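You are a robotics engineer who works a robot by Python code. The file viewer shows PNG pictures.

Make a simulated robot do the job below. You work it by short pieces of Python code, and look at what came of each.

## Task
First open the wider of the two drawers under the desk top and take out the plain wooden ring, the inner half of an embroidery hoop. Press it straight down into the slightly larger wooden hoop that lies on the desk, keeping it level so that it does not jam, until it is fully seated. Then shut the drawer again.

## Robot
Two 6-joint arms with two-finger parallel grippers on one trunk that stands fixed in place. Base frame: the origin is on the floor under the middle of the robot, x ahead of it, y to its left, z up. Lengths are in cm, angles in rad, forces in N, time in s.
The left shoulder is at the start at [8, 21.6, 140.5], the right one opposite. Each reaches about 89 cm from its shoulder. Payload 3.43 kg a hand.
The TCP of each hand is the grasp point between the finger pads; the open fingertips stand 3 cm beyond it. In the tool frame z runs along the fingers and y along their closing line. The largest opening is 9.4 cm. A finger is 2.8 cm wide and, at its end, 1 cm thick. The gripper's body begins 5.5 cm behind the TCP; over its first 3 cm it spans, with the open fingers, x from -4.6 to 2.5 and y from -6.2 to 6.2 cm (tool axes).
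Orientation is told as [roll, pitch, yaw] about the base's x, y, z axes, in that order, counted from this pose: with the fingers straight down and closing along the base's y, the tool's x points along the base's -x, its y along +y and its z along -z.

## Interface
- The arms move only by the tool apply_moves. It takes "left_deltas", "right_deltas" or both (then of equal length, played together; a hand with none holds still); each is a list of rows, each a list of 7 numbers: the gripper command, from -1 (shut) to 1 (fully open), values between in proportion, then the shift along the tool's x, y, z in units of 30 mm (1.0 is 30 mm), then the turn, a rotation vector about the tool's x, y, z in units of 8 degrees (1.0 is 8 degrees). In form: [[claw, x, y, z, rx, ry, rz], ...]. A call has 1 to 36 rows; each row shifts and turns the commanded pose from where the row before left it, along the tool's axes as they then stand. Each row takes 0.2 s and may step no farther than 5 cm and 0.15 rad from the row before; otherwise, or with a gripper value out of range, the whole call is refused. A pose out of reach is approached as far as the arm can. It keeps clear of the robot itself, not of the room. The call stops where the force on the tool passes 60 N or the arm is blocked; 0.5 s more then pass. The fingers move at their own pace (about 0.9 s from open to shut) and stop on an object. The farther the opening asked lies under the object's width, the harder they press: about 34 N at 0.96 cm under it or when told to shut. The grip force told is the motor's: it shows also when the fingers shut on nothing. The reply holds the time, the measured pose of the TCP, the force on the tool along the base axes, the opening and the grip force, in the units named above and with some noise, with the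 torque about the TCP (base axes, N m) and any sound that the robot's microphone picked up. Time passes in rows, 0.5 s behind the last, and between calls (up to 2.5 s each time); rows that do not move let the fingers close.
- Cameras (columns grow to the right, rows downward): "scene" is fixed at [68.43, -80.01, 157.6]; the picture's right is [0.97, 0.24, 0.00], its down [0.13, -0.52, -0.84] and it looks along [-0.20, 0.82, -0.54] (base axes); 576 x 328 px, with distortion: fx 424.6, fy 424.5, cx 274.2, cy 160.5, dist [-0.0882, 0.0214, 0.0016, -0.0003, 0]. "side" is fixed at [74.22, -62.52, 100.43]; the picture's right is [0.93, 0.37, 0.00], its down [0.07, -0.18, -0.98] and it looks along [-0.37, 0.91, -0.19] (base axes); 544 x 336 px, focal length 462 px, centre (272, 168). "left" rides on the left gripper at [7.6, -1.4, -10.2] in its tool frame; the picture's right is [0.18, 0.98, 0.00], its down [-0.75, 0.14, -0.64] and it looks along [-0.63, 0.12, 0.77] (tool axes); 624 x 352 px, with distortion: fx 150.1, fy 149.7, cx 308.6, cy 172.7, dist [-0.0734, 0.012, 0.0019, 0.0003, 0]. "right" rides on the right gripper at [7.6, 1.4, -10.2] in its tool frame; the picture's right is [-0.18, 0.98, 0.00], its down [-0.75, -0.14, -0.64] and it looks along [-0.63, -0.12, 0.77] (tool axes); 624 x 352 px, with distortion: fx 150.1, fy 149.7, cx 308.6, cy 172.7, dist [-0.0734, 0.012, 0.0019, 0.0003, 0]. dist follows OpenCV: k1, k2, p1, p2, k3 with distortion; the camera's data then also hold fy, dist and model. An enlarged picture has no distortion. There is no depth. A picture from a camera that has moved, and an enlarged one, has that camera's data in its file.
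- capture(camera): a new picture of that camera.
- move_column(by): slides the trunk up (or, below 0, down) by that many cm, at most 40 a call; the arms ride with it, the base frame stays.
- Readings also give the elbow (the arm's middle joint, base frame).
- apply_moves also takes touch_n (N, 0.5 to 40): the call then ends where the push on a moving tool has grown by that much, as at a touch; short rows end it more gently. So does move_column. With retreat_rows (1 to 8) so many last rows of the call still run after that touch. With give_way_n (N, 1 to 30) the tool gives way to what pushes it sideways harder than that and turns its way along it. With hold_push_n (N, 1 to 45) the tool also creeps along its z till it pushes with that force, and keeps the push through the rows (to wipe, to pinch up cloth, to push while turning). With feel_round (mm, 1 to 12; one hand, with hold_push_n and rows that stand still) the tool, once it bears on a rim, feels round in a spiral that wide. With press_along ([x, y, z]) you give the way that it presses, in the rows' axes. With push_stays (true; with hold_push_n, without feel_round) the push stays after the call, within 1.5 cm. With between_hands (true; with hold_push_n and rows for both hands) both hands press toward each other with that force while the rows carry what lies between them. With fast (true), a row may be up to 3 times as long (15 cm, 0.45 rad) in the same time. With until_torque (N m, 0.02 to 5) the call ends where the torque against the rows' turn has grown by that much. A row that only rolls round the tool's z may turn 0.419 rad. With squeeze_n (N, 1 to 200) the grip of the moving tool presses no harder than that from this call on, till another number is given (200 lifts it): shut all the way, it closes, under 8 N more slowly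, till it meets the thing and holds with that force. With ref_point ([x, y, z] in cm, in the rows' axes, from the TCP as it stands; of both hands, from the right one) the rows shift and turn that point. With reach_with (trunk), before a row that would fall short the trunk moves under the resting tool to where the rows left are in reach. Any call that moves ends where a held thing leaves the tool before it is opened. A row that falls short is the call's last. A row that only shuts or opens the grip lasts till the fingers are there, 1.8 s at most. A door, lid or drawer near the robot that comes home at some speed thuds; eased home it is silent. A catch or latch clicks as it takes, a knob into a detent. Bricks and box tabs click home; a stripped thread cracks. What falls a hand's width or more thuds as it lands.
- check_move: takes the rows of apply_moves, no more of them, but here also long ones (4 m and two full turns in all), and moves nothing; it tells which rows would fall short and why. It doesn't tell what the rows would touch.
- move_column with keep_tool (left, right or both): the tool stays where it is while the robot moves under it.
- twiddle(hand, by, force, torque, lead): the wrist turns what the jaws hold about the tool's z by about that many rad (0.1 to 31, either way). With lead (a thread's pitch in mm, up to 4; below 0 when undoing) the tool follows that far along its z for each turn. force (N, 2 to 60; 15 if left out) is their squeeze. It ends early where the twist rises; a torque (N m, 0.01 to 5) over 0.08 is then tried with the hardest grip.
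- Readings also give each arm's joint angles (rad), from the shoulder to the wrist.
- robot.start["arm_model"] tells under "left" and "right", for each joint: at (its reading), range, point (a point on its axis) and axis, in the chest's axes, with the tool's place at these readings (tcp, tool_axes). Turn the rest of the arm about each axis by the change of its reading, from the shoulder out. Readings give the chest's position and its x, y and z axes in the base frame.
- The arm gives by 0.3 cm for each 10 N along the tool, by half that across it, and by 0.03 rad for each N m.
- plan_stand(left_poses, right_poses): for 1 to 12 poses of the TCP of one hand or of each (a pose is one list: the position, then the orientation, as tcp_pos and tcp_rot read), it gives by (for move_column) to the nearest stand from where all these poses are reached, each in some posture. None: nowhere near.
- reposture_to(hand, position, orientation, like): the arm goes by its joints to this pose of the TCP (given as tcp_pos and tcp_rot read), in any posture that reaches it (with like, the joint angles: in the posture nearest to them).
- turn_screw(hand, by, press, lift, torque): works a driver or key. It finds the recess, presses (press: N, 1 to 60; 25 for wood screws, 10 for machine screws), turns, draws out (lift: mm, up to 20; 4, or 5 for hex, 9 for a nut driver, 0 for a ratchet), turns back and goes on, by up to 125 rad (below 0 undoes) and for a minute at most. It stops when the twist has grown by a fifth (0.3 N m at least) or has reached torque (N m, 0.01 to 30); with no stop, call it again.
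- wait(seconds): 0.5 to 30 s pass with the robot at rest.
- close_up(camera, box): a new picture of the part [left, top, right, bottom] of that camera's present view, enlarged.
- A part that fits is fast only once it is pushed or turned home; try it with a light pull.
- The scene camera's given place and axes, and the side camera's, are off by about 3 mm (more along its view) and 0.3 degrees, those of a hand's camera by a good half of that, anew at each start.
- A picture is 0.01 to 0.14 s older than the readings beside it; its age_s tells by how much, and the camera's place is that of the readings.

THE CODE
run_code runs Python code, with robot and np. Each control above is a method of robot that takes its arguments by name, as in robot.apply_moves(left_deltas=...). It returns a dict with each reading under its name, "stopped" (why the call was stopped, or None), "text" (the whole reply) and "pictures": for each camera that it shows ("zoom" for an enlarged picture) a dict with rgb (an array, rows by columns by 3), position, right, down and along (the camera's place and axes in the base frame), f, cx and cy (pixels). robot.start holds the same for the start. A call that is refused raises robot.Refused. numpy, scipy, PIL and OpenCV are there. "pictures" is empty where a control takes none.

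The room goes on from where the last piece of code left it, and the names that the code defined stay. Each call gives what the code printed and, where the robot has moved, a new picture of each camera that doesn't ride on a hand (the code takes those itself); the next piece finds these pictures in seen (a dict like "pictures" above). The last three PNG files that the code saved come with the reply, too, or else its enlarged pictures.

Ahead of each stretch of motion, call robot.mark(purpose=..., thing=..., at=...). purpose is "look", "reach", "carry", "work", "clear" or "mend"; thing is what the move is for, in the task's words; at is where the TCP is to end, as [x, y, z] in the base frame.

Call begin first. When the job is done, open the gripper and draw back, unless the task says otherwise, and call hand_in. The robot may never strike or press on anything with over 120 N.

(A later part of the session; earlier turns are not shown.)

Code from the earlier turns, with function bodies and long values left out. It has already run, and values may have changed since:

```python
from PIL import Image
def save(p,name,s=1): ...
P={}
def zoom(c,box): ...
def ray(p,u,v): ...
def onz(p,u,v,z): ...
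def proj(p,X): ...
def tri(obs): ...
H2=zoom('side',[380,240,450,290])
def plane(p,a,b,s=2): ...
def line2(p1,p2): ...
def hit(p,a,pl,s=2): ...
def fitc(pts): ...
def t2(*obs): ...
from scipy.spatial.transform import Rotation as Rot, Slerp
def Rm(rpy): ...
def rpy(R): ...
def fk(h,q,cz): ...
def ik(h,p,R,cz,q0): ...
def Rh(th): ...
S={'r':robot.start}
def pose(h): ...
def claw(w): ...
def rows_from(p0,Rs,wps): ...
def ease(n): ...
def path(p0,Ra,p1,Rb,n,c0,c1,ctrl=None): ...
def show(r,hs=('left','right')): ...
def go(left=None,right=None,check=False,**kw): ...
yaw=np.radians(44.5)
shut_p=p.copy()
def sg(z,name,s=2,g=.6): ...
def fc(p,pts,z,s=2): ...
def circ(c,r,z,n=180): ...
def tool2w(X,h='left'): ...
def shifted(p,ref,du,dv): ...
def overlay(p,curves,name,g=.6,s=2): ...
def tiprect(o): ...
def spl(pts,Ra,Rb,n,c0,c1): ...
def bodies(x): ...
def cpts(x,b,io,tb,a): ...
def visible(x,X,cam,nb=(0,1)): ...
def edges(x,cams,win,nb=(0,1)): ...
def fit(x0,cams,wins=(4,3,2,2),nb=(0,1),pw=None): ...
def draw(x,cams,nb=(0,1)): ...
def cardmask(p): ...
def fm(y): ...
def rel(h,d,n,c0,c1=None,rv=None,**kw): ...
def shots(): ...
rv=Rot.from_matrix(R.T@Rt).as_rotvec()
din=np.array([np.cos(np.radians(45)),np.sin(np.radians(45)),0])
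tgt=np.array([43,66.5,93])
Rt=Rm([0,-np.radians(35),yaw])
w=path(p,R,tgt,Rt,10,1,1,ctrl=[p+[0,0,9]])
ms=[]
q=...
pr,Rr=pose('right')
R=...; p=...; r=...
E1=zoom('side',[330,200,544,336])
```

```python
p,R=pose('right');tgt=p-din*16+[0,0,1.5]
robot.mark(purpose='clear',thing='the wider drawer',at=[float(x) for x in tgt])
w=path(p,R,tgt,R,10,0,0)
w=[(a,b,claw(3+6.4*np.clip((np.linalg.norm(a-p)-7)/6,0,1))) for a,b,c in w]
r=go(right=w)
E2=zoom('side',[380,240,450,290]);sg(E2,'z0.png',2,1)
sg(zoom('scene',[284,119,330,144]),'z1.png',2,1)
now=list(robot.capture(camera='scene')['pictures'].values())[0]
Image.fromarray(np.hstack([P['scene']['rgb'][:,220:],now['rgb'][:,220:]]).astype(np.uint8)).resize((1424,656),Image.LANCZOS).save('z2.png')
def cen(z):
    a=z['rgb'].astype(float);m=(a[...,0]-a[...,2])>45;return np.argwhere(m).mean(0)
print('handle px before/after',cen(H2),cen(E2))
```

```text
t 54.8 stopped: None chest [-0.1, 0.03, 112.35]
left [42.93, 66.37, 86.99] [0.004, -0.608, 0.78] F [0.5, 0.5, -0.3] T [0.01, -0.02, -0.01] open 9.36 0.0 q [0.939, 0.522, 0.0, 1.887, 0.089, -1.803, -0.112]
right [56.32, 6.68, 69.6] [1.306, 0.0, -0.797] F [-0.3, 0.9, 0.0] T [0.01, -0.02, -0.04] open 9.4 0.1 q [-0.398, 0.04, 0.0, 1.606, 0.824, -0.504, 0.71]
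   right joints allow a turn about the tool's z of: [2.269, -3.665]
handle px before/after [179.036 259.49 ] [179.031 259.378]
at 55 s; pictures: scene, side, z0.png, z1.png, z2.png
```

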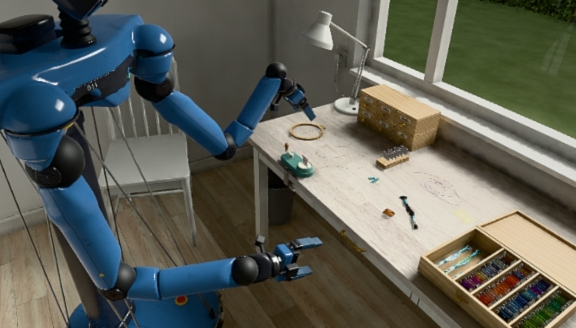

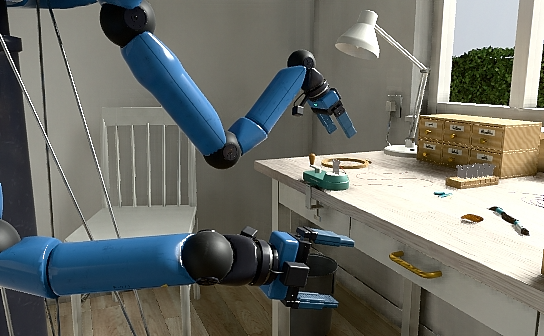

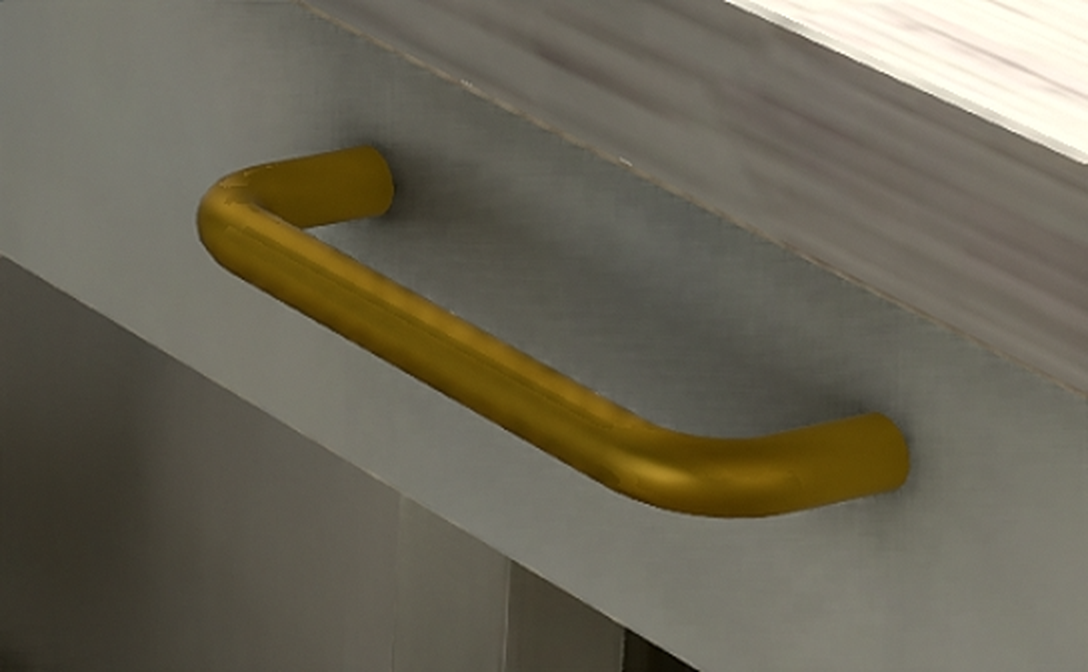

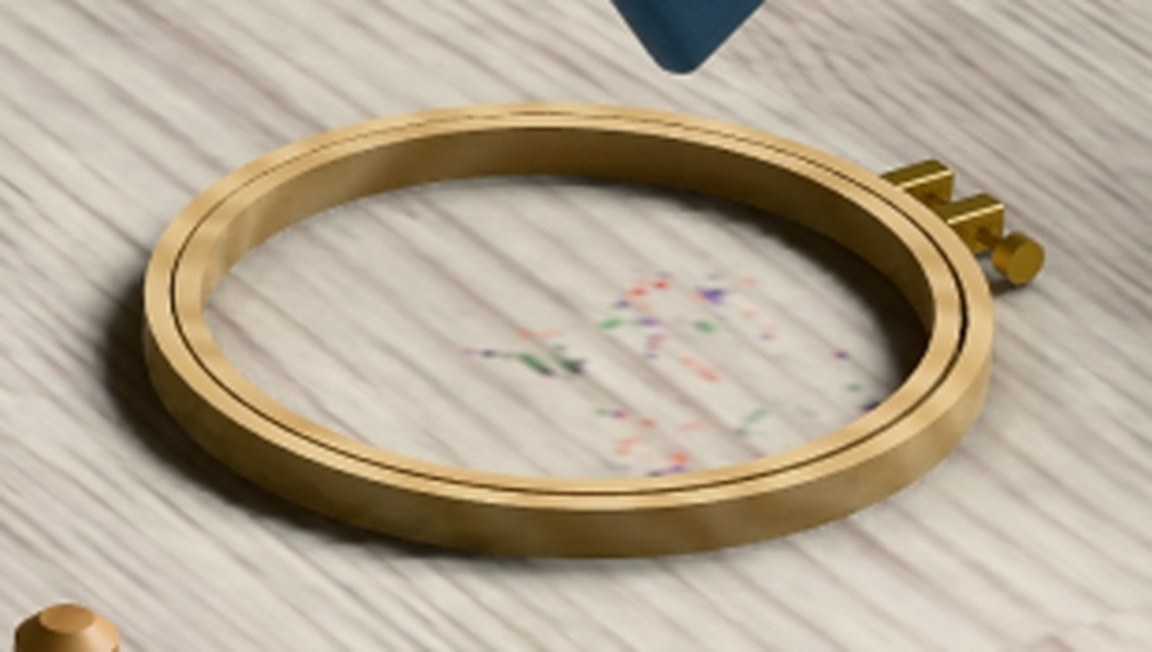

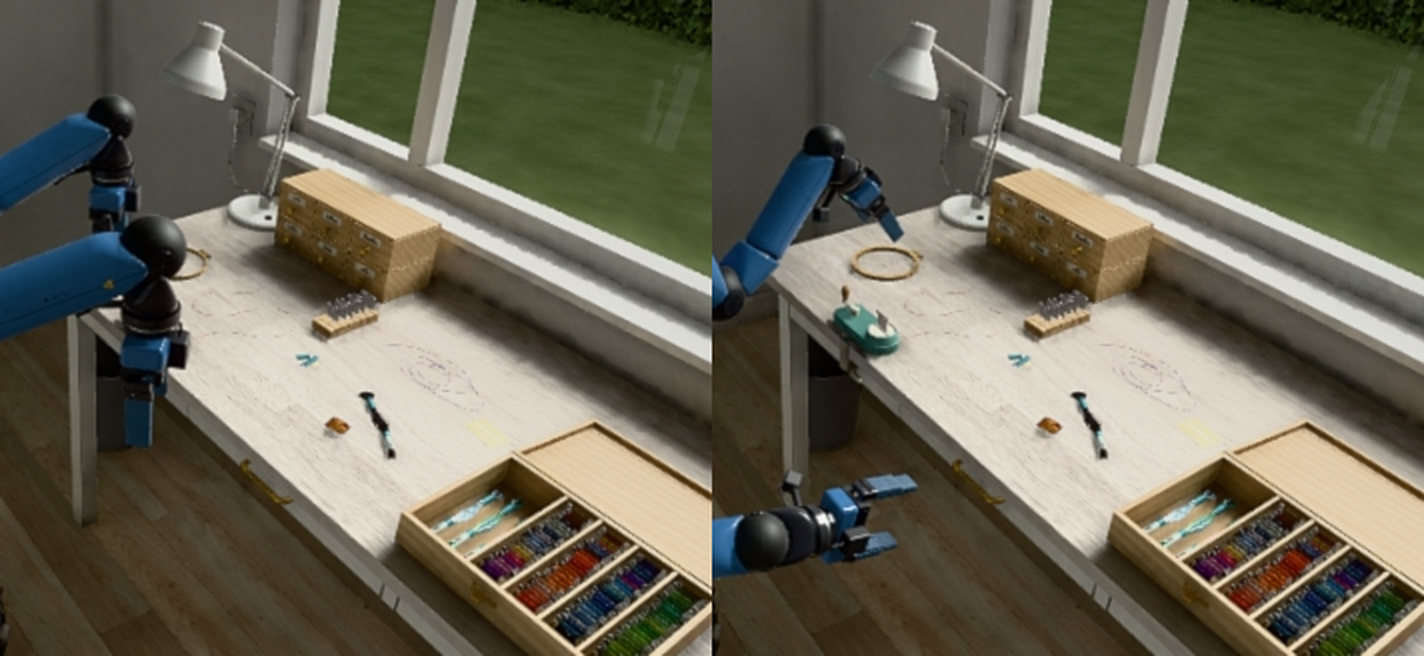

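Request:
hand_in()

```text
Handed in.
```

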